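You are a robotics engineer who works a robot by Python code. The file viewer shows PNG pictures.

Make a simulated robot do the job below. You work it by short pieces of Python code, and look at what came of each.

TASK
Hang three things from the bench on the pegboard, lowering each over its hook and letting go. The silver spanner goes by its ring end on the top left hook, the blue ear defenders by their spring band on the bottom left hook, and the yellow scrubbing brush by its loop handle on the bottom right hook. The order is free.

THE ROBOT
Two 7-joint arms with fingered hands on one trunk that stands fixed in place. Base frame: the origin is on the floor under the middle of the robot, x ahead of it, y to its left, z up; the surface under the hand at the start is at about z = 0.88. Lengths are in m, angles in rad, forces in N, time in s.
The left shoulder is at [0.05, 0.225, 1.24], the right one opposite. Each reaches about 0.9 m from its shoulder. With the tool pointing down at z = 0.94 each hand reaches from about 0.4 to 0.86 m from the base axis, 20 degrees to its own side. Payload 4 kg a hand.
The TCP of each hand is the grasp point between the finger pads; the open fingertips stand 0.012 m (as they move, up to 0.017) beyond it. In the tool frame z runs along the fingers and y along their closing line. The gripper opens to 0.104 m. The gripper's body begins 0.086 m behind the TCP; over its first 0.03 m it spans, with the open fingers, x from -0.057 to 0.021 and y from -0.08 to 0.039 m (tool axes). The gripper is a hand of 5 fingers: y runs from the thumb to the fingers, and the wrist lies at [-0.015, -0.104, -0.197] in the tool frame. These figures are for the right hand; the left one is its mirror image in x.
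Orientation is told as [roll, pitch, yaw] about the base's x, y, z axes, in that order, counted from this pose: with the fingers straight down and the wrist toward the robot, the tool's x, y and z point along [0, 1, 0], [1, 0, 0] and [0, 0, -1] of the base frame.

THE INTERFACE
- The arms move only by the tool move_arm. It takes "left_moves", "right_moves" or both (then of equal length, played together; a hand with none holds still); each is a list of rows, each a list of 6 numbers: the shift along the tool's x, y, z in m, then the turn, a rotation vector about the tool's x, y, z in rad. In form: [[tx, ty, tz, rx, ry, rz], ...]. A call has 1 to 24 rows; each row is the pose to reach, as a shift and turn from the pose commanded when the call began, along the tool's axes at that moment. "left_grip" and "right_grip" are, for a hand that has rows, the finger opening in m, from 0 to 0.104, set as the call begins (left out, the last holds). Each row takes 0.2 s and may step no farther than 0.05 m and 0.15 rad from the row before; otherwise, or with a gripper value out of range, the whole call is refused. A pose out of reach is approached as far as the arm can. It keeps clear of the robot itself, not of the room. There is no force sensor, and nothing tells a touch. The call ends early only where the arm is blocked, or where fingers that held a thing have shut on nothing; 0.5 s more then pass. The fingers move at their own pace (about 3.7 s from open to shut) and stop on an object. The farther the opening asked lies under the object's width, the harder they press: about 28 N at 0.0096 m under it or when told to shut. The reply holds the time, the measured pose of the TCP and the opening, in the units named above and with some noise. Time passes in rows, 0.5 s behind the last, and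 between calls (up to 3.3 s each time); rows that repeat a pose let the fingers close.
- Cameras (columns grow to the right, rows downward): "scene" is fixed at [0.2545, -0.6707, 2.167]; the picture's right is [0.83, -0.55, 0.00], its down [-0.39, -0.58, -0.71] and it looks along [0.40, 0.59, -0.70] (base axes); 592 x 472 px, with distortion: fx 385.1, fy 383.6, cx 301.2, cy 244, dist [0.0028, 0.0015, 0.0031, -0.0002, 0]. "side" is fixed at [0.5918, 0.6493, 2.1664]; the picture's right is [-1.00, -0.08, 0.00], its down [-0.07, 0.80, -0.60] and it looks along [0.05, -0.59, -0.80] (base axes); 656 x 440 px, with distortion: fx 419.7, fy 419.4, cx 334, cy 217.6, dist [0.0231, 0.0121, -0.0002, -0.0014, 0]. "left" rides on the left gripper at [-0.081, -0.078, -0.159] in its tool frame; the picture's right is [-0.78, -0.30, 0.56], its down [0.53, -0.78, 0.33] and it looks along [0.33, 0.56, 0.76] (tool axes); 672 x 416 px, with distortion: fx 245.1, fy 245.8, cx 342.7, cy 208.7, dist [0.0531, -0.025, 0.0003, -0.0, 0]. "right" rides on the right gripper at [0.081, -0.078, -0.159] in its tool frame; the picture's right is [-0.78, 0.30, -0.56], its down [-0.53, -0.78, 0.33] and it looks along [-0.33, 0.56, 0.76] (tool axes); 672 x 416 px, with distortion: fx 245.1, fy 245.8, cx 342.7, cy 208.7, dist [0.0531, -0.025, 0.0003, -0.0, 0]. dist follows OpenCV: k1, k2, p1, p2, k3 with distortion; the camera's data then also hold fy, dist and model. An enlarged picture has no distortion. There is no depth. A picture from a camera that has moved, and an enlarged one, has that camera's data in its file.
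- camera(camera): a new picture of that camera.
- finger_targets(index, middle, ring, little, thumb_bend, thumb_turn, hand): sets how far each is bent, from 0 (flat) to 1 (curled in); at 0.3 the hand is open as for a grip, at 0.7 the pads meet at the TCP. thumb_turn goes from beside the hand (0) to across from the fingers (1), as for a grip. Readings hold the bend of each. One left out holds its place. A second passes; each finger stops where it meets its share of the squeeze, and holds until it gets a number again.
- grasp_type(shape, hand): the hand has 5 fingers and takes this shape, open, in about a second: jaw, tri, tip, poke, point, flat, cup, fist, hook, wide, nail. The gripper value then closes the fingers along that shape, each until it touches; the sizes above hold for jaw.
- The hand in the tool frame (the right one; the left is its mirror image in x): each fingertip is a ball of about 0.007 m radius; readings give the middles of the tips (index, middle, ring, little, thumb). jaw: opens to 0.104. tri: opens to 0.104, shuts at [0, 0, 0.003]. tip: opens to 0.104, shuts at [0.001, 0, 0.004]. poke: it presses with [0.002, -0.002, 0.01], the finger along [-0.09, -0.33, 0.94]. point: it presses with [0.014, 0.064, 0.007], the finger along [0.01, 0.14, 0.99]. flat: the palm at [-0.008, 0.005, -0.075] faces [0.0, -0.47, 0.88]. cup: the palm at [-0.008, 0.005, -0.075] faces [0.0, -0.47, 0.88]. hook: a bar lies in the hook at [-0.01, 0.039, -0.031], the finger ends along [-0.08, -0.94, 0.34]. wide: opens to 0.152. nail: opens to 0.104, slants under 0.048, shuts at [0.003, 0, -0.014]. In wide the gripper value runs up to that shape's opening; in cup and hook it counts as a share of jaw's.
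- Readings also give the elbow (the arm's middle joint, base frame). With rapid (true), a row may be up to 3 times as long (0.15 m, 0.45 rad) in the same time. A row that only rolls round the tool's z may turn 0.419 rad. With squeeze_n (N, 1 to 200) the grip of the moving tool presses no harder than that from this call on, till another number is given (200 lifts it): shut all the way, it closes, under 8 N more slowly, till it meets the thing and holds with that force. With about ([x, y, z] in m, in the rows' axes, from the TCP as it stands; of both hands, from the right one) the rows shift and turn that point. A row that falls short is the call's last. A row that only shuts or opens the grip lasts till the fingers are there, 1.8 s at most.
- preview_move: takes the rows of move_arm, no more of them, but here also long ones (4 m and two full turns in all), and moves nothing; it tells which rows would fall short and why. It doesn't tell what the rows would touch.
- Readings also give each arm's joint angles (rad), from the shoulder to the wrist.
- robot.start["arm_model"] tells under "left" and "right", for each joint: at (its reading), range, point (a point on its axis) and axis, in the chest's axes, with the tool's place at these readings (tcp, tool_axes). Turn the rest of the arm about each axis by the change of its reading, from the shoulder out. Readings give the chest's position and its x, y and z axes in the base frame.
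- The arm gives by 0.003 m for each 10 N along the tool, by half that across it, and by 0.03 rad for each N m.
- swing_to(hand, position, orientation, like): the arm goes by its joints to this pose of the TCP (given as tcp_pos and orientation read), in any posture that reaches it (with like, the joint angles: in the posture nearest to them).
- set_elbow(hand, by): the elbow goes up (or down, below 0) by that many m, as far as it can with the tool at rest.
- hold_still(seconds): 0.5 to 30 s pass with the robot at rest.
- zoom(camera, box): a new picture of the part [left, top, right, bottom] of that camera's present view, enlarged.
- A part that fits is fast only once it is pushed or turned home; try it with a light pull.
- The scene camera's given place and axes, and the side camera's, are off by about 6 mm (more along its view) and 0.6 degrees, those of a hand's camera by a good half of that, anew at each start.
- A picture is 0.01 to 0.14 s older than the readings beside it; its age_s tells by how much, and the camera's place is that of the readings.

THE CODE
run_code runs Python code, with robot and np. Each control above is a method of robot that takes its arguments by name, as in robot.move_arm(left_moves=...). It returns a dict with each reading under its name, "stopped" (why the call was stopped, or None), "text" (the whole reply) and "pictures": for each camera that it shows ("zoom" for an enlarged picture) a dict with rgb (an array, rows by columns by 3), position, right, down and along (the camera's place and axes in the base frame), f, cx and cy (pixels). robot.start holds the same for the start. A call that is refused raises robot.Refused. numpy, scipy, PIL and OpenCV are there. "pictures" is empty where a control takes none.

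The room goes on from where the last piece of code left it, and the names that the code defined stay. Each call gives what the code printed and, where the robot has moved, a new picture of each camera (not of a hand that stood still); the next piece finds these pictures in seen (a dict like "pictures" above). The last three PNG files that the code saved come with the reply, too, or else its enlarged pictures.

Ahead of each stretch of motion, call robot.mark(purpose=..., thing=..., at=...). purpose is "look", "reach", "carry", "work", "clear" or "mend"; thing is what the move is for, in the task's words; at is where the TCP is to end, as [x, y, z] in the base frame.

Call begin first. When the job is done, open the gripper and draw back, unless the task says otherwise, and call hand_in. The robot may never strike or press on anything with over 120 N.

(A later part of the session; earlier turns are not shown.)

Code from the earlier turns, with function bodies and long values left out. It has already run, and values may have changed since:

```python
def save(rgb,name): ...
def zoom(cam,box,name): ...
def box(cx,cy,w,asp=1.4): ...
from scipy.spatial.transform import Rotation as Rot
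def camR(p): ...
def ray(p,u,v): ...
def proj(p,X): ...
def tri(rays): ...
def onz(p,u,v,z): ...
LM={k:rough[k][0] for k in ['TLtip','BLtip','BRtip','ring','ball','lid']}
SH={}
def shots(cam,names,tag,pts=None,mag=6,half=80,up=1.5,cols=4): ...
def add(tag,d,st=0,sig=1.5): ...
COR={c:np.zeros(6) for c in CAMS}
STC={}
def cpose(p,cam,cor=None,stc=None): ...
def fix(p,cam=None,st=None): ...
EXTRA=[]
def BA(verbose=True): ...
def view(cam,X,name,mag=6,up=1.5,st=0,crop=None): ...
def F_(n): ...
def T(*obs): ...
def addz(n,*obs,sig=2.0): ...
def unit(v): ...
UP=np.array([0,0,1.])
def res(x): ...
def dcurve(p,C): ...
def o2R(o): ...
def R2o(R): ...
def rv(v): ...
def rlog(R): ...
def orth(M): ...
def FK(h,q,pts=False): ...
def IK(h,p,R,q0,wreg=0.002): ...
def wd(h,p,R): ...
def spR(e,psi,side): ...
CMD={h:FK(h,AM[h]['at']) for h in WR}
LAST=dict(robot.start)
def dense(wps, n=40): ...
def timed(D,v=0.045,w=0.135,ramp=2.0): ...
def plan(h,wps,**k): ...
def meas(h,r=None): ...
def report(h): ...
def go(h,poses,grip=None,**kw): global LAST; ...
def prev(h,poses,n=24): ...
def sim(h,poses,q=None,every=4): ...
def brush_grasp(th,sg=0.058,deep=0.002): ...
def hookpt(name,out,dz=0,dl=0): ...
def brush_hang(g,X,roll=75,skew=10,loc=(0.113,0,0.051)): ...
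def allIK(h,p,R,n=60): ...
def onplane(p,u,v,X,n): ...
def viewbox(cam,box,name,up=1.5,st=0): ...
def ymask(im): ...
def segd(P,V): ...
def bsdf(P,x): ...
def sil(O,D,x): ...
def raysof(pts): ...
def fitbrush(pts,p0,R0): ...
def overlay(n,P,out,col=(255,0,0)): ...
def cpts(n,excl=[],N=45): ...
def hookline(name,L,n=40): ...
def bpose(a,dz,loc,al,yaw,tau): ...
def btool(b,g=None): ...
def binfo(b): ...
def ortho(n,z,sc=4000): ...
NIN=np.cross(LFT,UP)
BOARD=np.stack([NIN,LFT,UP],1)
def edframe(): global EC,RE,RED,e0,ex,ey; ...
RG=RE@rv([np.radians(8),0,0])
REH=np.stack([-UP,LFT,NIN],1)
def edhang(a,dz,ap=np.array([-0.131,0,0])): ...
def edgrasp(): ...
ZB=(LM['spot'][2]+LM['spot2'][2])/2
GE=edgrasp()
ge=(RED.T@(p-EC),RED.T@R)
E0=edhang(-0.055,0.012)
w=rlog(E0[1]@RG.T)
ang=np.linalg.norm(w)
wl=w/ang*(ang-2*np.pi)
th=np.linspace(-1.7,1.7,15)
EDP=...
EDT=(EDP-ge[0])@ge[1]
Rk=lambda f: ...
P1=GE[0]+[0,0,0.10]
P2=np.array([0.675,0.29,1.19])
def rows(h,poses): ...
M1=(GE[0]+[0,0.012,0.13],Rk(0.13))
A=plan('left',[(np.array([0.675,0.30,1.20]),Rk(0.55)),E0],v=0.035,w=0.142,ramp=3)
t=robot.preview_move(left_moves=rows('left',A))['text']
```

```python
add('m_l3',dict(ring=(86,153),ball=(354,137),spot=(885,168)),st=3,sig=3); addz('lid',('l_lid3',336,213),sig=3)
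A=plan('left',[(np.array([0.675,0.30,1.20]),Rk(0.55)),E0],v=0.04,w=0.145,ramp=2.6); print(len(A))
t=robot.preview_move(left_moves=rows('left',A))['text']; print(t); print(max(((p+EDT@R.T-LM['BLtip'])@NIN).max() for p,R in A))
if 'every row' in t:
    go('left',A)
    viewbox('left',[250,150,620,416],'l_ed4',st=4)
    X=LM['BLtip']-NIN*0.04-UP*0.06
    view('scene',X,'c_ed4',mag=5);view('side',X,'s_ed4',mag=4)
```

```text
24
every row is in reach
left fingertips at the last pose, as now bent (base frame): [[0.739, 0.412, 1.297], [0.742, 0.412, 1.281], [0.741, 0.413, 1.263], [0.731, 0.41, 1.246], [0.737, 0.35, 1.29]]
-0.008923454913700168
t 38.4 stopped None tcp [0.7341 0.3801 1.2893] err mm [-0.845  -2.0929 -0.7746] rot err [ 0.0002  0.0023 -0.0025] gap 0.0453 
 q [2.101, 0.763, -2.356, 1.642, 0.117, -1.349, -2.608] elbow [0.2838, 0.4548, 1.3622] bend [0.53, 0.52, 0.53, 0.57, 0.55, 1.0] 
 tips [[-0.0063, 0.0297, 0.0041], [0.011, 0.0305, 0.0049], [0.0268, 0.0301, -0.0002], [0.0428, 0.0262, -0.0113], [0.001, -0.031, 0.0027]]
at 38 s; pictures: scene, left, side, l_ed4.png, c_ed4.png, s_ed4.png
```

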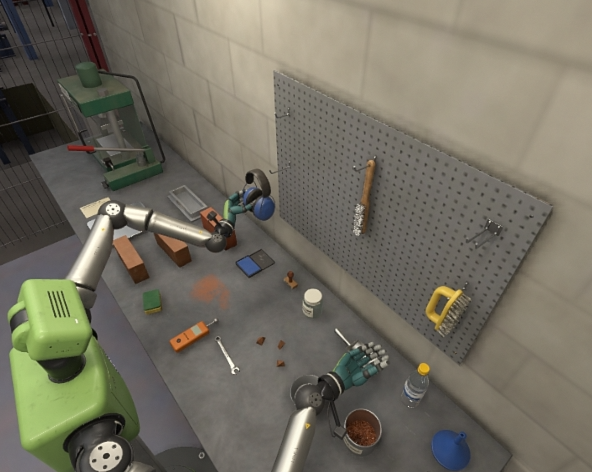

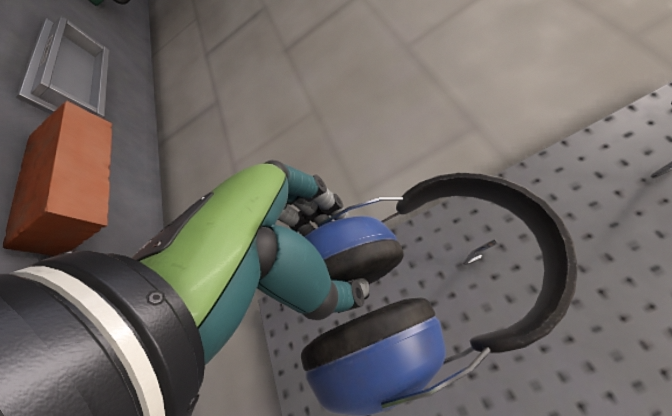

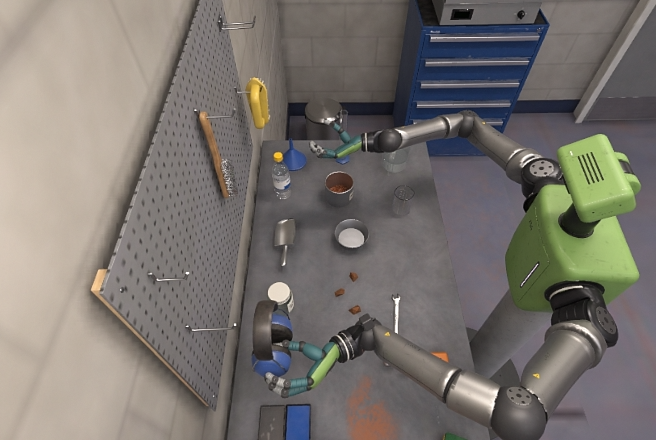

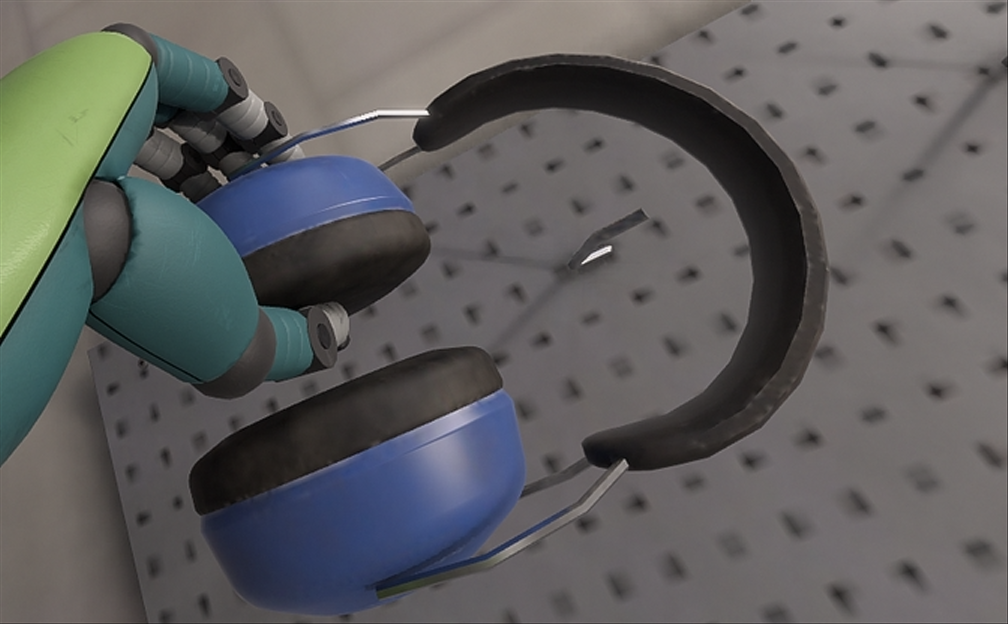

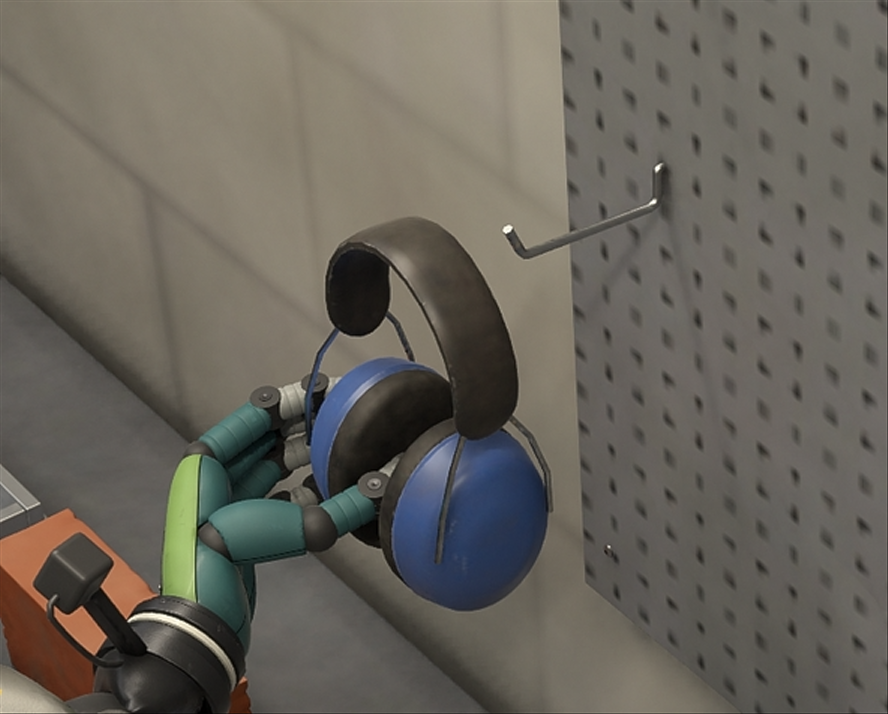

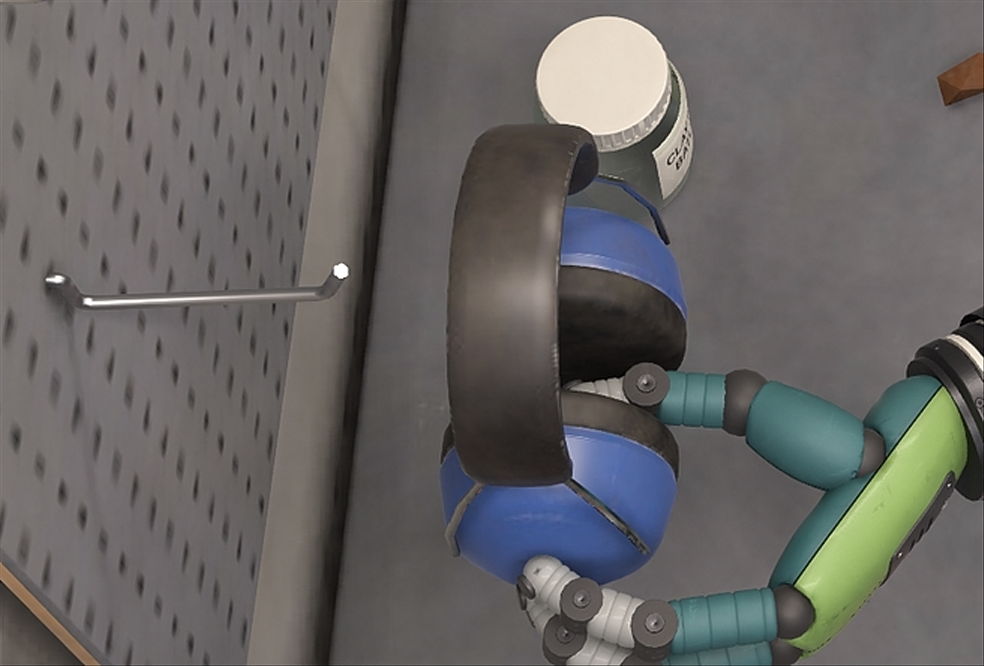

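```python
addz('BLtip',('l_ed4',645,214),sig=2)
BA(False); ZB=(LM['spot'][2]+LM['spot2'][2])/2; edframe(); print(COR['left'],ZB,LM['BLtip'],LM['TLtip'],LM['ring'])
Mo=np.array([LM['wL'],LM['wR'],T(('s_ed',668,421),('c_ed',297,389),('r_ed',324,377),('l_ed',519,491))[0],T(('s_ed',501,177),('c_ed',521,446),('r_ed',637,402),('l_ed',660,246))[0]]); Mo=(Mo-EC)@RED; print(Mo)
N=[T(('c_ed4',440,562),('s_ed4',667,243),('l_ed4',378,591)),T(('c_ed4',309,443),('s_ed4',649,553),('l_ed4',230,177)),T(('l_ed4',626,462),('c_ed4',464,438),('s_ed4',597,177)),T(('l_ed4',428,113),('s_ed4',568,480),('c_ed4',337,329))]; print([n[1] for n in N]); N=np.array([n[0] for n in N])
Re=Rot.align_vectors(N-N.mean(0),Mo-Mo.mean(0))[0].as_matrix(); pe=N.mean(0)-Re@Mo.mean(0); print(N-(pe+Mo@Re.T)); print(REH.T@Re,BOARD.T@(pe+Re@[-0.131,0,0]-LM['BLtip']))
for u,v,z in [(820,230,-0.0165),(803,200,-0.0165),(805,255,-0.0165),(754,235,0.0165),(748,205,0.0165),(752,285,0.0165)]:
    print(Re.T@(onplane(F_('l_ed4'),u,v,pe+Re[:,2]*z,Re[:,2])-pe))
p,R=meas('left'); ge=(Re.T@(p-pe),Re.T@R); print(ge)
```

```text
rms 0.4905504057706256 worst [('jawB', 'left', 0, np.float64(1.4)), ('lid', 'left', 0, np.float64(1.2)), ('ball', 'side', 0, np.float64(1.0)), ('spot', 'side', 0, np.float64(1.0))]
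[ 0.0014  0.0009 -0.0077 -0.003  -0.0006 -0.0024] 0.8795887716492665 [0.8008 0.3517 1.401 ] [0.8355 0.3548 1.6022] [0.4322 0.1611 0.8889]
[[-0.003  -0.056  -0.0349]
 [-0.003   0.056  -0.0347]
 [-0.0655 -0.0529 -0.012 ]
 [-0.0667  0.0529 -0.0146]]
[array([0.0008, 0.0008, 0.0006]), array([0.0008, 0.0006, 0.0002]), array([0.001 , 0.0015, 0.0012]), array([0.0005, 0.0004, 0.0007])]
[[ 0.0011  0.0001  0.    ]
 [-0.0009  0.0001  0.0006]
 [-0.0011  0.0001  0.0001]
 [ 0.0009 -0.0003 -0.0008]]
[[ 0.9996 -0.016  -0.0218]
 [ 0.0156  0.9996 -0.0215]
 [ 0.0221  0.0211  0.9995]] [-0.058  -0.0042  0.0123]
[-0.131  -0.0222 -0.0165]
[-0.1324 -0.0149 -0.0165]
[-0.125  -0.0258 -0.0165]
[-0.1294 -0.0165  0.0165]
[-0.1332 -0.0086  0.0165]
[-0.1208 -0.0281  0.0165]
(array([-0.0066,  0.0371, -0.009 ]), array([[ 0.9891, -0.0015, -0.147 ],
       [-0.0162,  0.9928, -0.1187],
       [ 0.1461,  0.1198,  0.982 ]]))
at 38 s; pictures: none, as the robot has not moved
```

```python
LFT=unit((LM['scrTL']-LM['scrTR'])*[1,1,0]); NIN=np.cross(LFT,UP);BOARD=np.stack([NIN,LFT,UP],1);REH=np.stack([-UP,LFT,NIN],1)
ap=np.array([-0.1325,0,0]); E2=edhang(0.034,-0.0163,ap)
A=plan('left',[edhang(0.034,0.011,ap)+((0.17,0.6),),E2],v=0.013,ramp=3)
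t=robot.preview_move(left_moves=rows('left',A))['text']; print(len(A),t)
if 'every row' in t:
    robot.mark(purpose='carry',thing='blue ear defenders',at=E2[0].tolist())
    go('left',A)
    X=LM['BLtip']+NIN*0.02-UP*0.06
    view('scene',X,'c_ed5',mag=5);view('side',X,'s_ed5',mag=4); view('left',LM['BLtip']+NIN*0.02-UP*0.015,'l_ed5',mag=5,st=5)
```

```text
11 every row is in reach
left fingertips at the last pose, as now bent (base frame): [[0.826, 0.421, 1.265], [0.828, 0.421, 1.249], [0.826, 0.421, 1.232], [0.817, 0.418, 1.215], [0.825, 0.36, 1.258]]
t 41.1 stopped None tcp [0.8217 0.3915 1.2593] err mm [-0.212   0.3605  0.5192] rot err [-0.0005 -0.0017 -0.0034] gap 0.0452 
 q [1.88, 0.604, -2.238, 1.215, 0.127, -1.157, -2.613] elbow [0.3371, 0.4098, 1.3168] bend [0.52, 0.52, 0.53, 0.57, 0.55, 1.0] 
 tips [[-0.0046, 0.0304, 0.0039], [0.011, 0.0305, 0.0049], [0.0268, 0.0301, -0.0002], [0.0428, 0.0262, -0.0113], [0.0006, -0.0308, 0.003]]
at 41 s; pictures: scene, left, side, c_ed5.png, s_ed5.png, l_ed5.png
```

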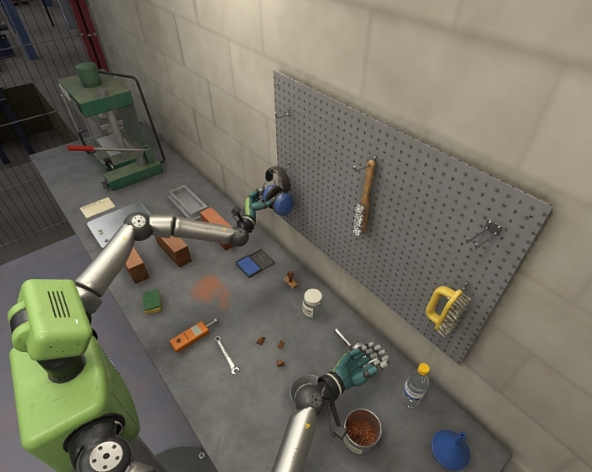

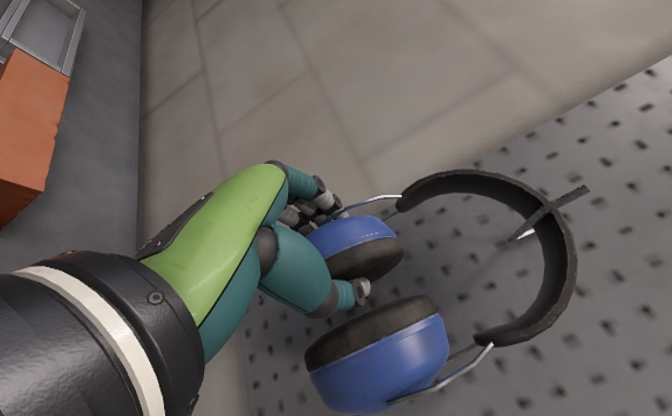

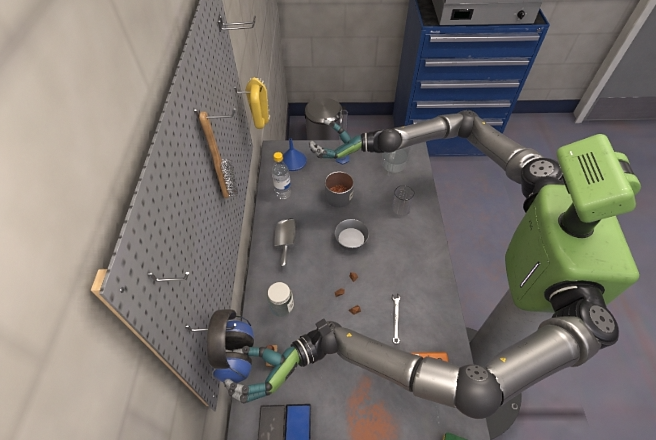

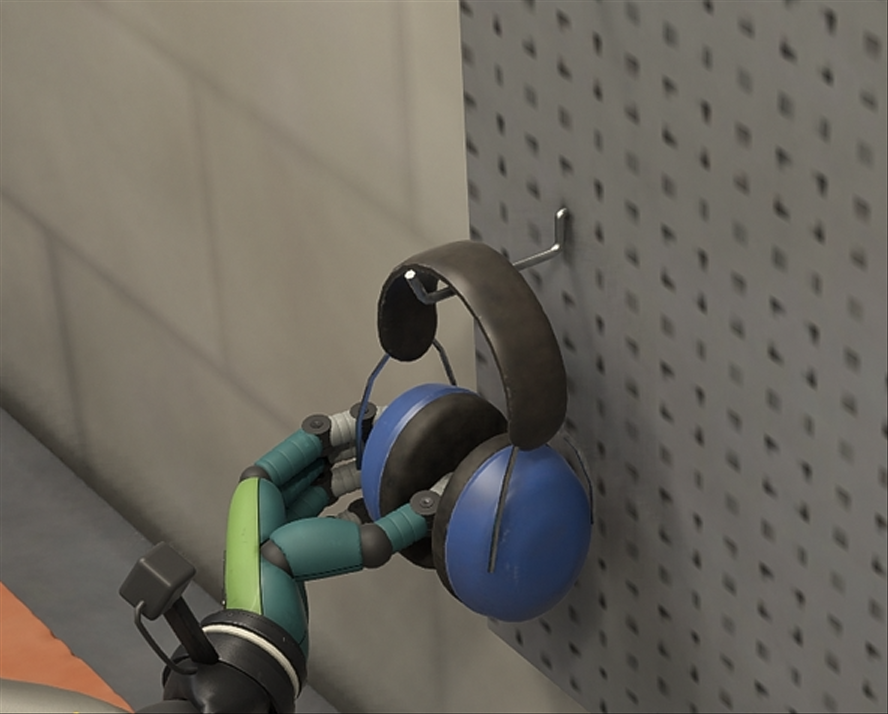

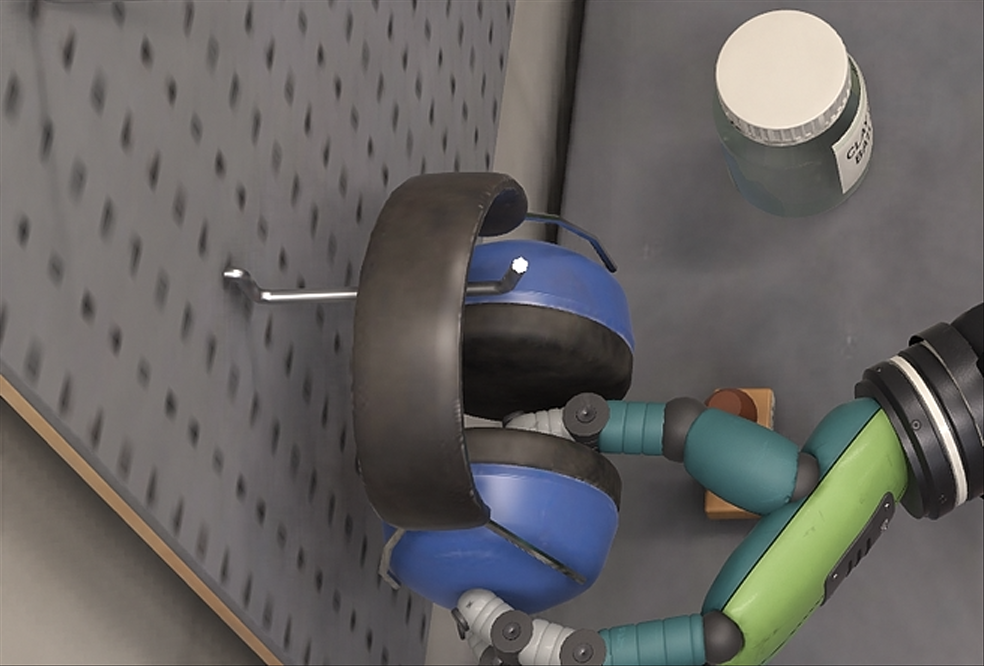

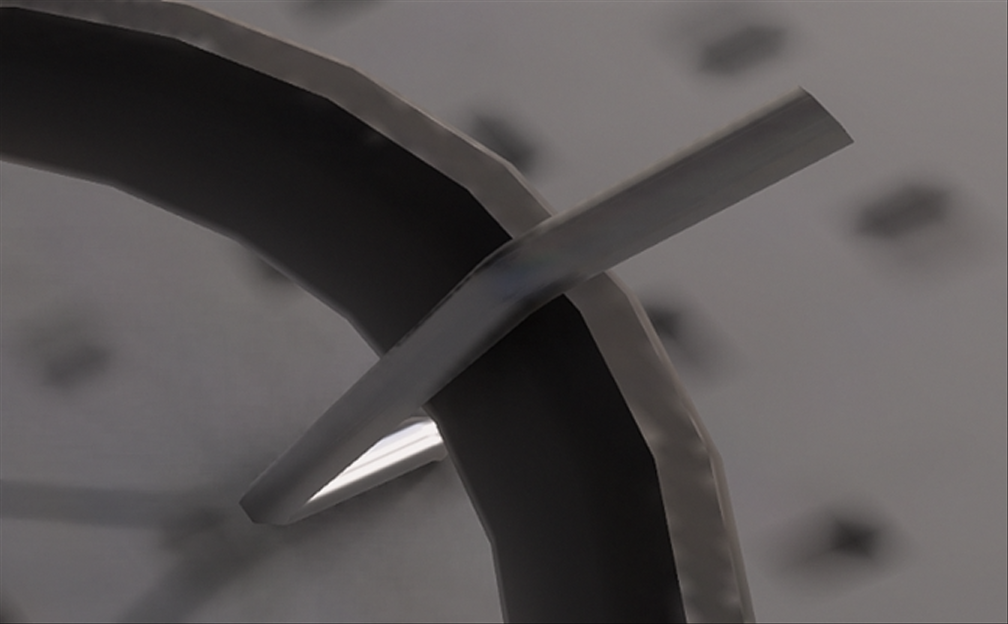

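```python
addz('BLtip',('l_ed5',827,115),sig=3)
p,R=CMD['left']
A=[(p+LFT*0.0007,R),(p+LFT*0.0013,R),(p+LFT*0.0015-NIN*0.001,R),(p+LFT*0.0015-NIN*0.003,R)]
A+=timed(dense([A[-1],(p+LFT*0.0015-NIN*0.095,R)]),v=0.02,ramp=3)
robot.mark(purpose='clear',thing='blue ear defenders',at=A[-1][0].tolist())
go('left',A,grip=0.057)
X=LM['BLtip']+NIN*0.02-UP*0.06
view('scene',X,'c_ed6',mag=5);view('side',X,'s_ed6',mag=4);
```

```text
t 44.6 stopped None tcp [0.7282 0.3827 1.2577] err mm [ 0.9501 -0.2942 -1.0808] rot err [-0.0015 -0.0017 -0.0034] gap 0.0567 
 q [2.011, 0.799, -2.283, 1.669, 0.08, -1.398, -2.62] elbow [0.2878, 0.4635, 1.3375] bend [0.48, 0.48, 0.48, 0.48, 0.48, 1.0] 
 tips [[-0.0058, 0.0366, 0.0044], [0.0108, 0.0353, 0.0034], [0.0279, 0.0365, -0.0001], [0.0421, 0.0376, -0.0124], [0.0002, -0.0354, 0.0026]]
at 45 s; pictures: scene, left, side, c_ed6.png, s_ed6.png
```

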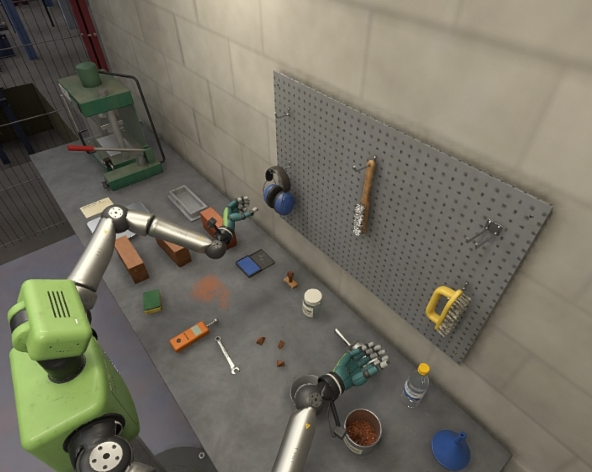

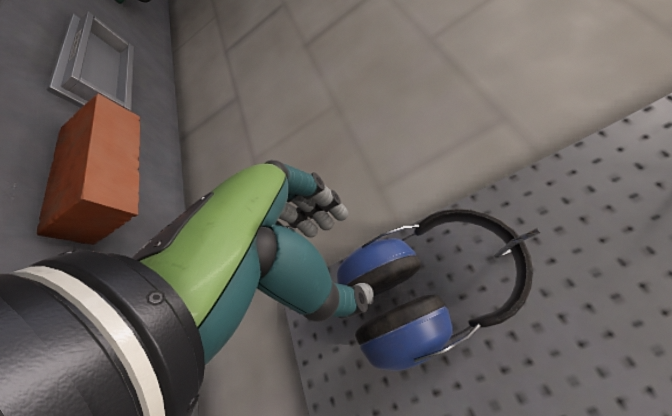

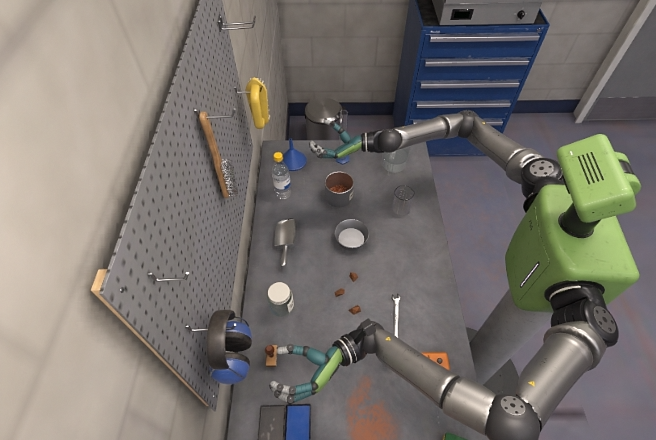

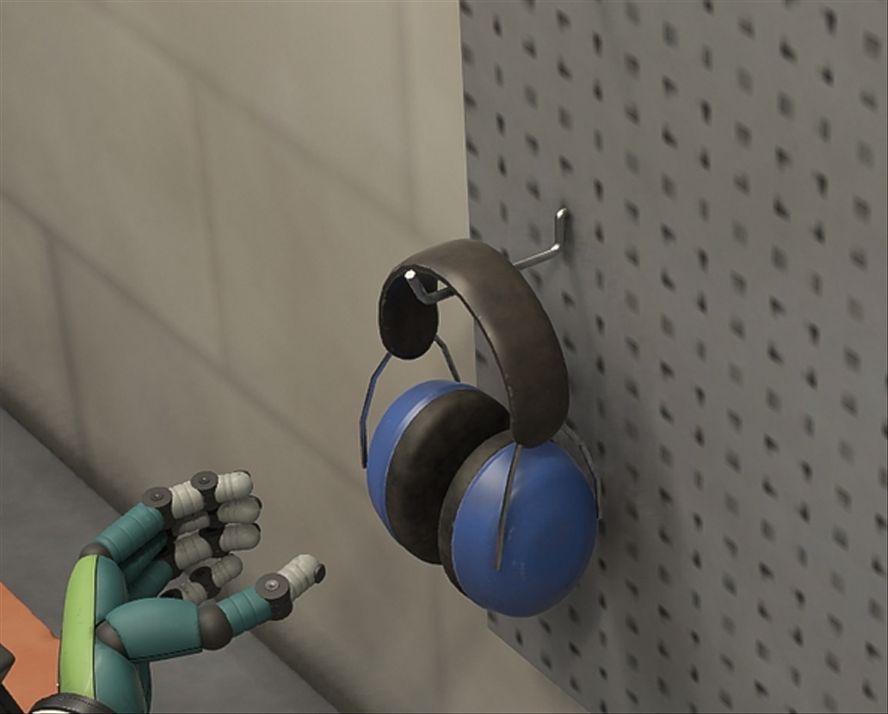

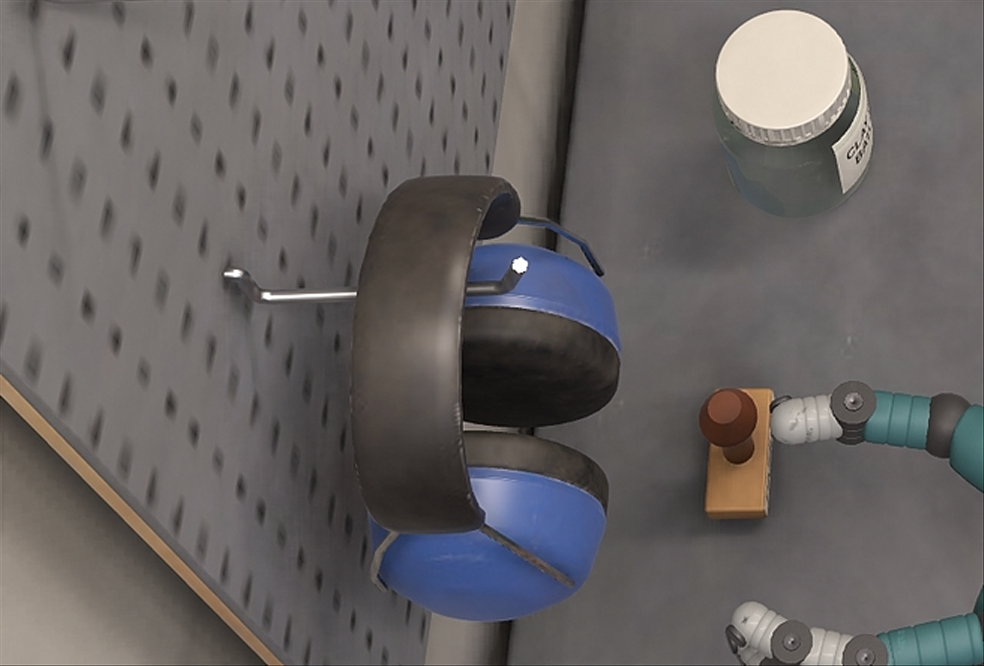

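```python
p,R=meas('left'); tl=p+np.array(LAST['left_fingertips'])@R.T
addz('lthumb6',('c_ed6',309,570),('s_ed6',795,421),sig=2); print(T(('c_ed6',309,570),('s_ed6',795,421))[0]-tl[4])
EXTRA.append(lambda D,t=tl[4].copy():(D['lthumb6']-t)/0.0012)
BA(False); ZB=(LM['spot'][2]+LM['spot2'][2])/2; print(ZB,LM['ring'],LM['t13'],LM['tV'],COR['left'])
q=fix(SH[('m_l3','ring')],None,3)
print('hole',[round(np.linalg.norm(onz(q,u,v,LM['ring'][2])-LM['ring']),4) for u,v in[(21,169),(28,143),(48,120),(77,104),(108,102),(136,112),(152,137),(144,165),(122,190),(91,203),(58,203),(32,191)]])
print('outer',[round(np.linalg.norm(onz(q,u,v,LM['ring'][2])-LM['ring']),4) for u,v in[(177,135),(105,81),(70,224),(150,190)]])
sd=unit((LM['ring']-LM['t13'])*[1,1,0]); RS=np.stack([-sd,np.cross(-UP,-sd),-UP],1)
GS=(np.r_[(LM['ring']-sd*0.091)[:2],ZB-0.004],RS); PS=(GS[0]+UP*0.045,RS)
A=plan('left',[(PS[0]+UP*0.08,RS,(0.3,0.9)),PS],ramp=3); q=sim('left',A+[GS])
Rh=spR(40,-40,-1); HS=(LM['TLtip']+Rh@[0.091,0,-0.03],Rh)
Rz=lambda a: rv(UP*np.radians(a))@RS
A2=timed(dense([GS,(GS[0]+UP*0.1,RS),(np.array([0.56,0.2,1.25]),rv([0,-0.3,0])@Rz(115)),HS])); 
Rf=spR(5,0,-1); FS=(LM['TLtip']+NIN*0.02-UP*0.02+Rf@[0.091,0,0.01],Rf)
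A3=timed(dense([HS,(LM['TLtip']+Rh@[0.091,0,0.01],Rh),FS]))
sim('left',A2+A3,q); prev('left',A+[GS]); prev('left',A+[GS]+A2+A3)
```

```text
[-0.0006 -0.0018  0.0011]
rms 0.5362695958447737 worst [('lthumb6', 'scene', 0, np.float64(1.7)), ('jawB', 'left', 0, np.float64(1.5)), ('lthumb6', 'side', 0, np.float64(1.5)), ('lid', 'left', 0, np.float64(1.2))]
0.8792029971180686 [0.4326 0.1613 0.8884] [0.4305 0.0421 0.8852] [0.4317 0.1119 0.8856] [ 0.001   0.0013 -0.0073 -0.0026 -0.0005 -0.0025]
hole [np.float64(0.0075), np.float64(0.0071), np.float64(0.007), np.float64(0.0073), np.float64(0.0073), np.float64(0.0074), np.float64(0.0075), np.float64(0.0072), np.float64(0.0075), np.float64(0.0075), np.float64(0.0075), np.float64(0.0076)]
outer [np.float64(0.0102), np.float64(0.0101), np.float64(0.0103), np.float64(0.0099)]
0 [ 2.01  0.79 -2.27  1.69  0.13 -1.43 -2.64] e 0.0 wd 0.481 elbow [0.29 0.46 1.34]
4 [ 1.97  0.66 -2.08  1.81  0.65 -1.79 -2.65] e 0.0 wd 0.453 elbow [0.32 0.43 1.34]
8 [ 1.88  0.5  -1.88  1.73  1.24 -2.01 -2.44] e 0.0 wd 0.472 elbow [0.35 0.38 1.33]
12 [ 1.77  0.4  -1.75  1.6   1.73 -1.99 -2.19] e 0.0 wd 0.503 elbow [0.37 0.34 1.3 ]
16 [ 1.54  0.39 -1.66  1.53  2.02 -1.8  -2.02] e 0.0 wd 0.518 elbow [0.38 0.34 1.23]
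20 [ 1.34  0.36 -1.72  1.42  1.95 -1.64 -2.11] e 0.0 wd 0.541 elbow [0.38 0.33 1.16]
0 [ 1.36  0.37 -1.71  1.45  1.97 -1.66 -2.09] e 0.0 wd 0.536 elbow [0.38 0.33 1.17]
4 [ 1.53  0.56 -1.57  1.57  2.15 -1.62 -1.79] e 0.0 wd 0.509 elbow [0.36 0.4  1.23]
8 [ 1.63  0.77 -1.49  1.64  2.21 -1.44 -1.44] e 0.0 wd 0.494 elbow [0.31 0.45 1.26]
12 [ 1.75  0.93 -1.46  1.69  2.16 -1.23 -1.05] e 0.0 wd 0.482 elbow [0.27 0.49 1.28]
16 [ 1.88  1.03 -1.46  1.7   2.01 -1.05 -0.6 ] e 0.0 wd 0.479 elbow [0.24 0.52 1.3 ]
20 [ 2.01  1.06 -1.49  1.67  1.71 -0.92 -0.05] e 0.0 wd 0.487 elbow [0.22 0.52 1.32]
24 [ 2.11  1.01 -1.52  1.56  1.32 -0.92  0.55] e 0.0 wd 0.511 elbow [0.23 0.51 1.34]
28 [ 2.17  0.84 -1.53  1.32  0.98 -1.06  1.07] e 0.0 wd 0.562 elbow [0.26 0.47 1.38]
32 [ 2.21  0.51 -1.56  0.75  0.81 -1.17  1.34] e 0.0 wd 0.647 elbow [0.3  0.38 1.43]
36 [ 2.12  0.41 -1.58  0.61  0.7  -1.08  1.69] e 0.0 wd 0.66 elbow [0.33 0.35 1.41]
40 [ 1.99  0.32 -1.58  0.57  0.46 -1.08  2.42] e 0.0 wd 0.664 elbow [0.36 0.31 1.38]
42 [ 1.96  0.24 -1.58  0.46  0.41 -1.07  2.62] e 0.0 wd 0.671 elbow [0.37 0.29 1.37]
21 rows; every row is in reach
left fingertips at the last pose, as now bent (base frame): [[0.395, 0.077, 0.871], [0.396, 0.06, 0.871], [0.395, 0.043, 0.875], [0.392, 0.028, 0.887], [0.467, 0.07, 0.872]]
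64 rows; left hand would fall short: row 24 (row 24: the arm is stretched; short by 0.025 m and 2.391 rad; another posture of the arm reaches the last pose)
left fingertips at the last pose, as now bent (base frame): [[0.859, 0.394, 1.496], [0.857, 0.393, 1.479], [0.852, 0.393, 1.463], [0.838, 0.394, 1.449], [0.864, 0.322, 1.49]]
at 45 s; pictures: scene, side
```

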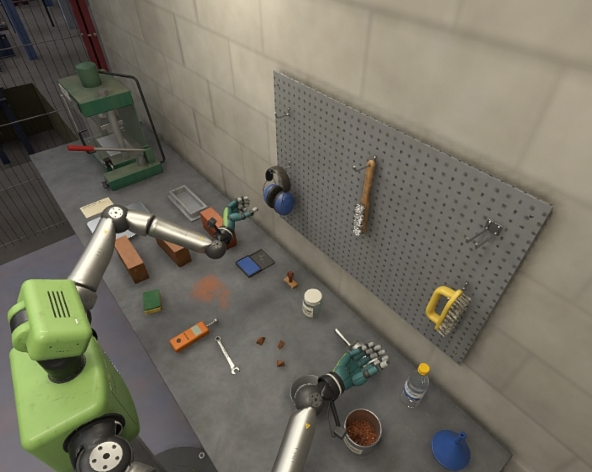

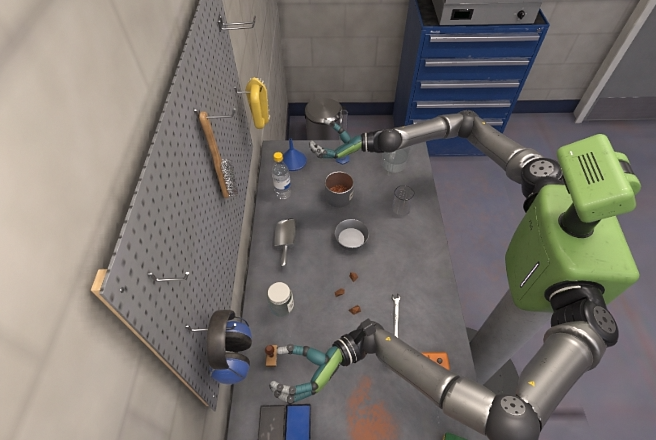

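```python
robot.mark(purpose='reach',thing='silver spanner',at=GS[0].tolist())
LAST=robot.grasp_type(shape='nail',hand='left'); report('left')
A=plan('left',[(PS[0]+UP*0.08,RS,(0.3,0.9)),PS],ramp=3)
t=robot.preview_move(left_moves=rows('left',A))['text']; print(len(A),t)
if 'every row' in t:
    go('left',A,grip=0.022)
    X=PS[0]-UP*0.01
    view('scene',X,'c_sp1');view('side',X,'s_sp1');viewbox('left',[250,170,560,360],'l_sp1',st=7)
```

```text
t 45.5 stopped None tcp [0.7285 0.383  1.2577] err mm [ 1.2501  0.0058 -1.0808] rot err [-0.0025 -0.0017 -0.0034] gap 0.0983 
 q [2.009, 0.799, -2.283, 1.667, 0.079, -1.398, -2.618] elbow [0.2878, 0.4635, 1.3375] bend [0.31, 0.9, 0.94, 0.93, 0.33, 0.97] 
 tips [[-0.0006, 0.0578, 0.0025], [0.0085, -0.0037, -0.0424], [0.0251, -0.007, -0.0535], [0.0371, -0.0093, -0.0549], [0.0004, -0.0582, 0.0021]]
20 every row is in reach
left fingertips at the last pose, as now bent (base frame): [[0.373, 0.072, 0.917], [0.435, 0.061, 0.963], [0.438, 0.045, 0.973], [0.439, 0.033, 0.977], [0.49, 0.069, 0.918]]
t 50.0 stopped None tcp [0.4283 0.0706 0.9202] err mm [-2.6872  0.2865 -0.003 ] rot err [0.0011 0.003  0.0007] gap 0.0224 
 q [1.562, 0.346, -1.918, 1.484, 2.169, -1.546, -2.133] elbow [0.3857, 0.3258, 1.2295] bend [0.72, 0.93, 0.95, 0.96, 0.5, 1.0] 
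 tips [[-0.0022, 0.0184, -0.0141], [0.0092, -0.0046, -0.0476], [0.0247, -0.0068, -0.0548], [0.0368, -0.0098, -0.0621], [-0.0025, -0.0188, -0.0148]]
at 50 s; pictures: scene, left, side, c_sp1.png, s_sp1.png, l_sp1.png
```

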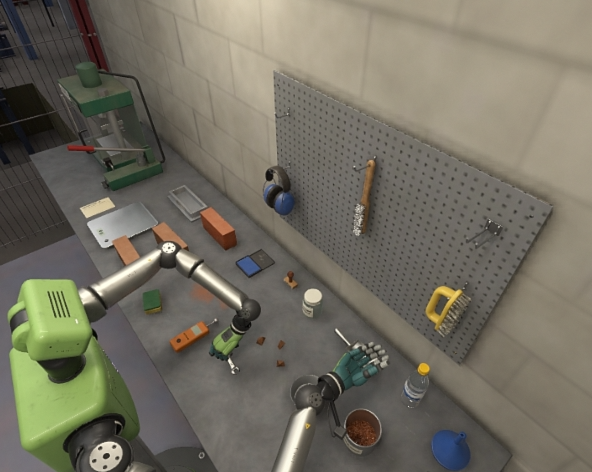

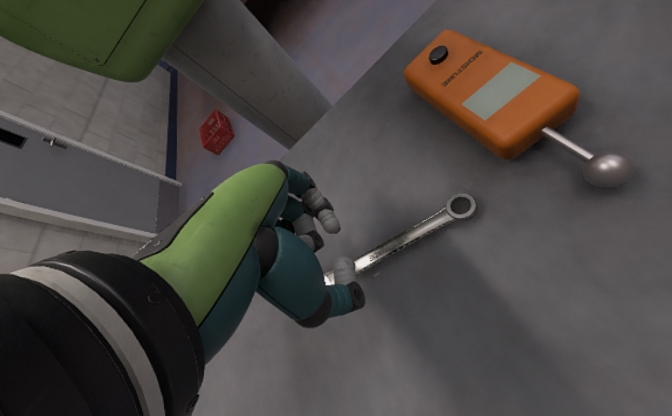

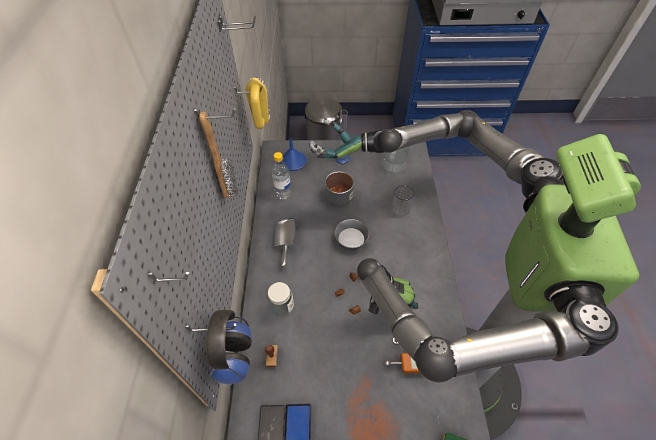

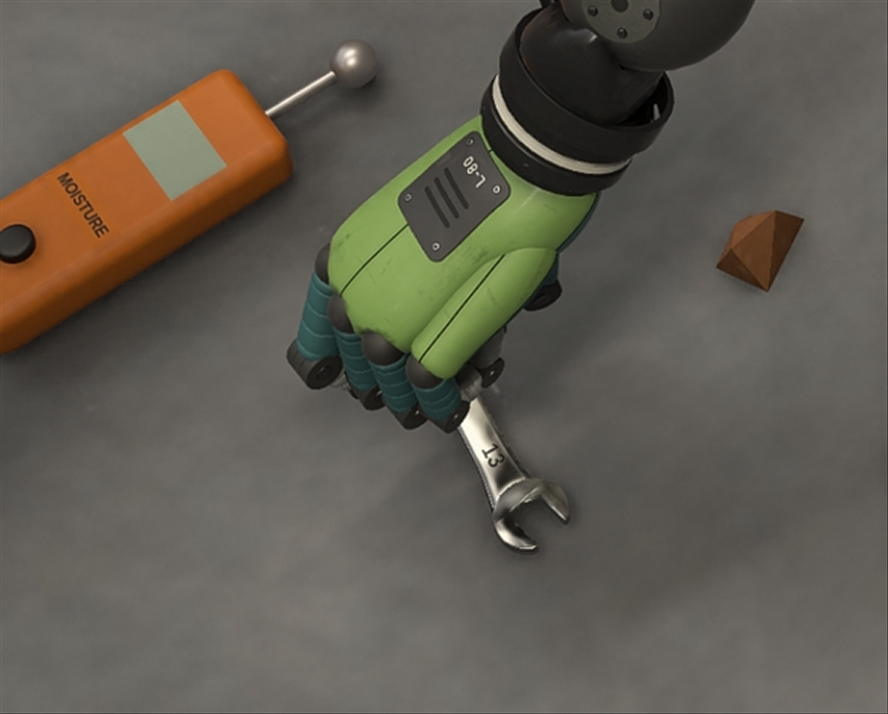

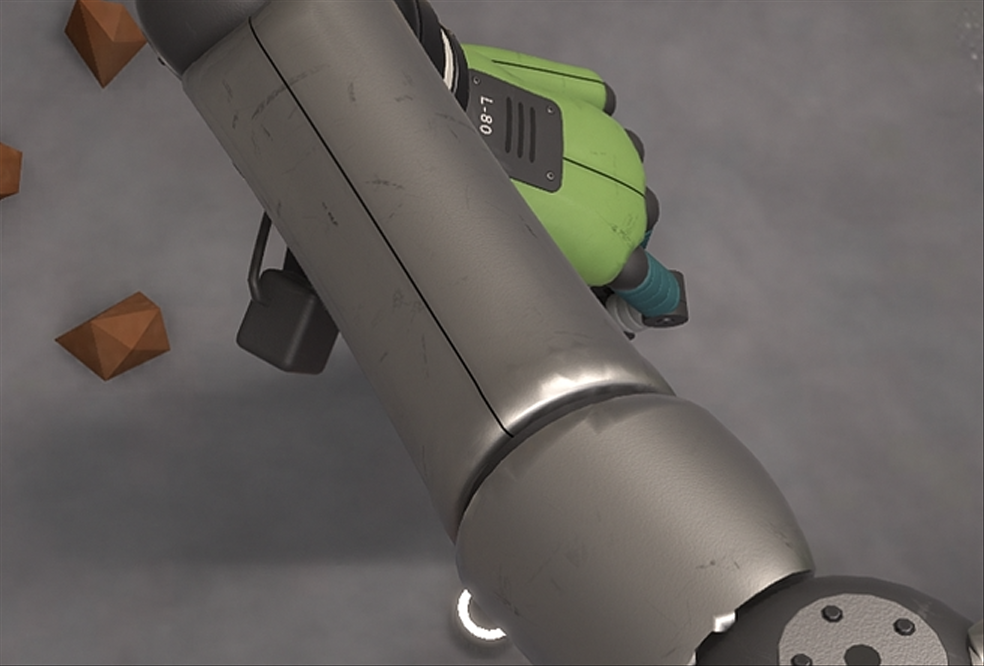

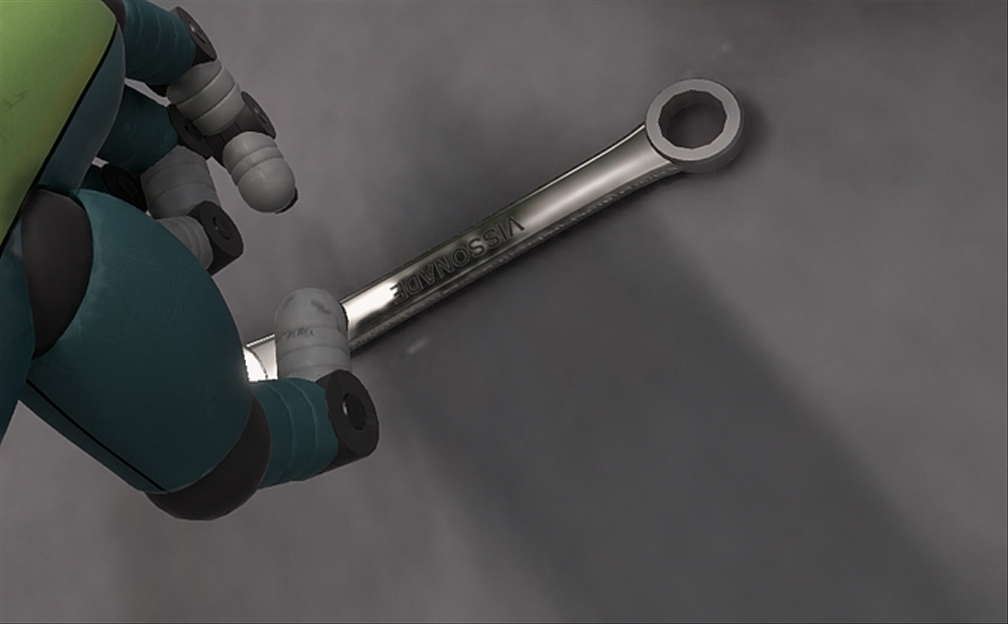

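```python
p,R=meas('left'); tl=p+np.array(LAST['left_fingertips'])@R.T
print(proj(F_('l_sp1'),np.array([LM['ring'],LM['spot'],tl[0],tl[4],LM['tV']])))
pf,Rf=FK('left',LAST['left_joint angles']); print('FK-CMD',(pf-CMD['left'][0])*1e3,rlog(Rf@CMD['left'][1].T))
view('left',(tl[0]+tl[4])/2,'l_tips',mag=4,st=7)
view('left',LM['btn'],'l_btn',mag=6,st=7,up=1)
view('left',LM['ball'],'l_ball7',mag=6,st=7,up=1)
print(proj(F_('l_tips'),tl[[0,4]]),proj(F_('l_btn'),LM['btn']),proj(F_('l_ball7'),LM['ball']))
```

```text
[[678.6064 126.1659]
 [406.8213 352.0313]
 [254.717  187.4637]
 [297.7184 325.3877]
 [503.0886 230.694 ]]
FK-CMD [-1.4268 -0.2774  0.599 ] [0.0008 0.0035 0.0017]
[[470.0003 200.1685]
 [548.2847 451.261 ]] [339.738  210.4166] [327.9386 216.1267]
at 50 s; pictures: l_tips.png, l_btn.png, l_ball7.png
```

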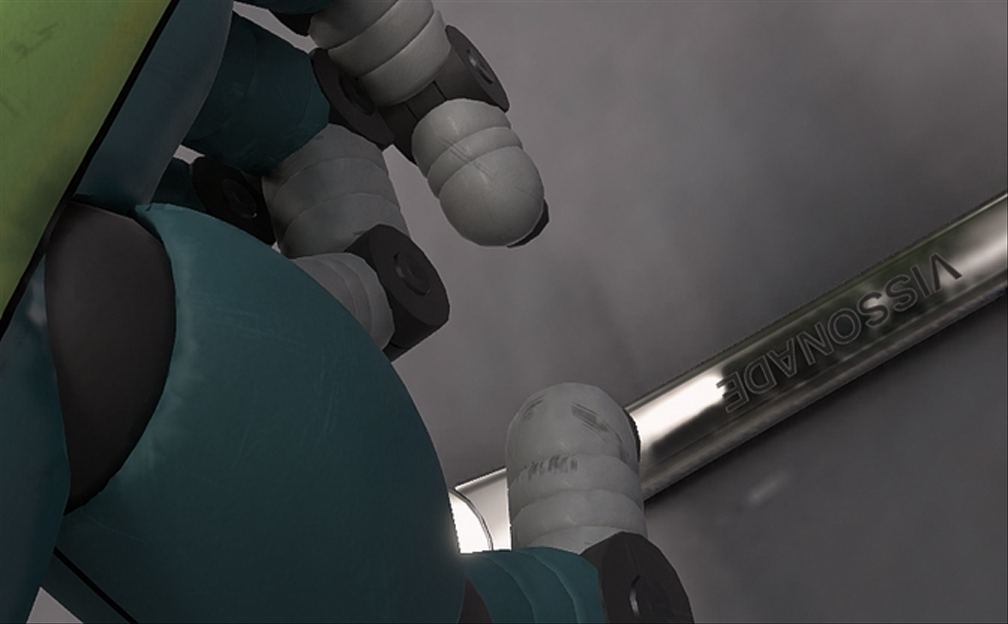

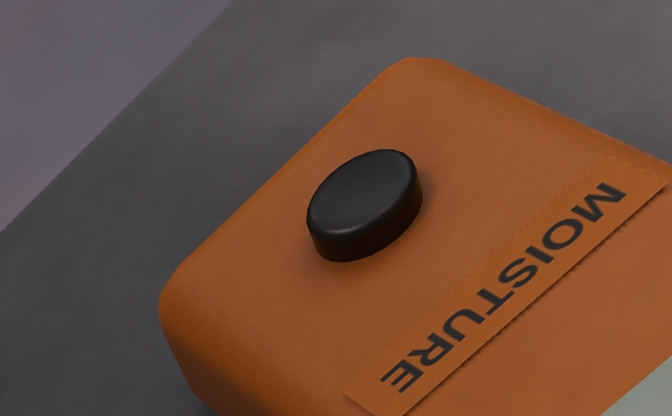

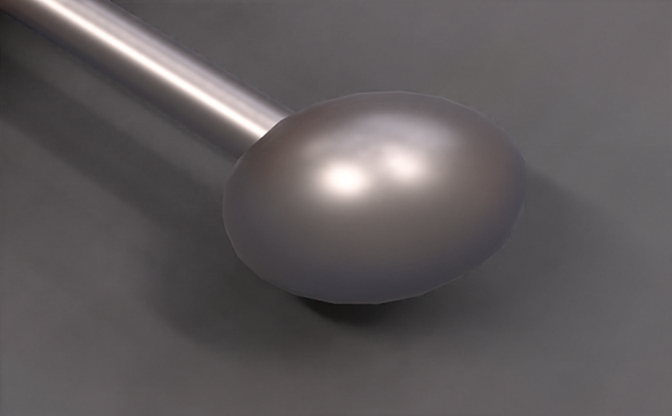

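```python
addz('ring',('l_sp1',693,119),sig=1.5); addz('spot',('l_tips',762,491),sig=4); addz('btn',('l_btn',361,193),sig=3); addz('ball',('l_ball7',369,198),sig=4)
addz('lidx7',('l_tips',491,195),sig=2.5); addz('lth7',('l_tips',571,444),sig=2.5); LM['lidx7']=tl[0].copy(); LM['lth7']=tl[4].copy()
EXTRA.append(lambda D,t=tl.copy():np.r_[D['lidx7']-t[0],D['lth7']-t[4]]/0.0008)
BA(False); ZB=(LM['spot'][2]+LM['spot2'][2])/2; print(ZB,LM['ring'],LM['t13'],LM['tV'],LM['spot'],LM['TLtip'],COR['left']); print(LM['lidx7']-tl[0],LM['lth7']-tl[4]); print({k:v for k,v in STC.items() if k[0]=='left'})
sd=unit((LM['ring']-LM['t13'])*[1,1,0]); RS=np.stack([-sd,np.cross(-UP,-sd),-UP],1)
for n,u,v in [('l_tips',660,388),('l_tips',850,276),('l_tips',1000,193),('l_tips',680,478),('l_tips',850,380),('l_tips',1000,297)]: print(RS.T@(onz(F_(n),u,v,ZB+0.004)-LM['ring']))
mid=(LM['lidx7']+LM['lth7'])/2; print('mid',RS.T@(mid-LM['ring']),mid[2]-ZB)
o,d=ray(F_('l_sp1'),722,168); t=np.linspace(0.15,0.3,1500); P=o+t[:,None]*d; k=np.argmin(np.abs(np.linalg.norm((P-LM['ring'])[:,:2],axis=1)-0.0102)+10*(P[:,2]<ZB-0.006)); print('ring bottom',P[k])
```

```text
rms 0.5572069643611901 worst [('lthumb6', 'scene', 0, np.float64(1.9)), ('jawB', 'left', 0, np.float64(1.6)), ('cap', 'right', 0, np.float64(1.3)), ('lid', 'left', 0, np.float64(1.3))]
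0.8795311625221671 [0.4327 0.1621 0.8886] [0.4305 0.0428 0.8853] [0.4318 0.1127 0.8857] [0.4451 0.0722 0.8795] [0.837  0.3557 1.6021] [ 0.      0.0018 -0.007  -0.0022  0.0001 -0.0013]
[ 0.0004  0.0003 -0.0005] [ 0.0002  0.0004 -0.0003]
{('left', 0): array([-0.0002, -0.0001, -0.0003, -0.0001, -0.0005, -0.0001]), ('left', 1): array([ 0.0007,  0.    , -0.0001, -0.0003,  0.001 , -0.0003]), ('left', 3): array([-0.0001, -0.0003,  0.0001,  0.0009, -0.    , -0.    ]), ('left', 4): array([ 0.0005, -0.    , -0.0003, -0.    ,  0.0009, -0.0001]), ('left', 5): array([-0.0001,  0.    ,  0.0001, -0.    , -0.0001,  0.    ]), ('left', 7): array([-0.0009,  0.0005,  0.0004, -0.0008, -0.0012,  0.0003])}
[0.0981 0.0069 0.005 ]
[0.0628 0.0072 0.005 ]
[0.0377 0.0067 0.005 ]
[ 0.1002 -0.0074  0.005 ]
[ 0.0694 -0.0068  0.005 ]
[ 0.0446 -0.0068  0.005 ]
mid [ 0.0889  0.0022 -0.0457] 0.0547509594185025
ring bottom [0.4429 0.1614 0.8788]
at 50 s; pictures: none, as the robot has not moved
```

```python
p,R=CMD['left']; GS=(p+RS@[-0.001,-0.0018,0.0482],RS)
A=plan('left',[GS],v=0.012,ramp=3); print(len(A))
robot.mark(purpose='reach',thing='silver spanner',at=GS[0].tolist())
go('left',A)
p,R=meas('left'); tl=p+np.array(LAST['left_fingertips'])@R.T; print(tl[[0,4],2]-ZB,RS.T@((tl[0]+tl[4])/2-LM['ring']))
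viewbox('left',[250,170,560,360],'l_sp2',st=8); print(proj(F_('l_sp2'),LM['ring']))
```

```text
7
t 51.9 stopped None tcp [0.4321 0.0718 0.872 ] err mm [-0.7053  0.5199 -0.003 ] rot err [0.0011 0.003  0.0018] gap 0.0226 
 q [1.484, 0.319, -1.951, 1.414, 2.119, -1.501, -2.183] elbow [0.3852, 0.3179, 1.2039] bend [0.72, 0.93, 0.95, 0.96, 0.5, 1.0] 
 tips [[-0.0031, 0.018, -0.014], [0.0092, -0.0046, -0.0476], [0.0247, -0.0068, -0.0548], [0.0368, -0.0098, -0.0621], [-0.0025, -0.0188, -0.0148]]
[0.0065 0.0072] [ 0.0875 -0.0015  0.0022]
[628.0525  24.9124]
at 52 s; pictures: scene, left, side, l_sp2.png
```

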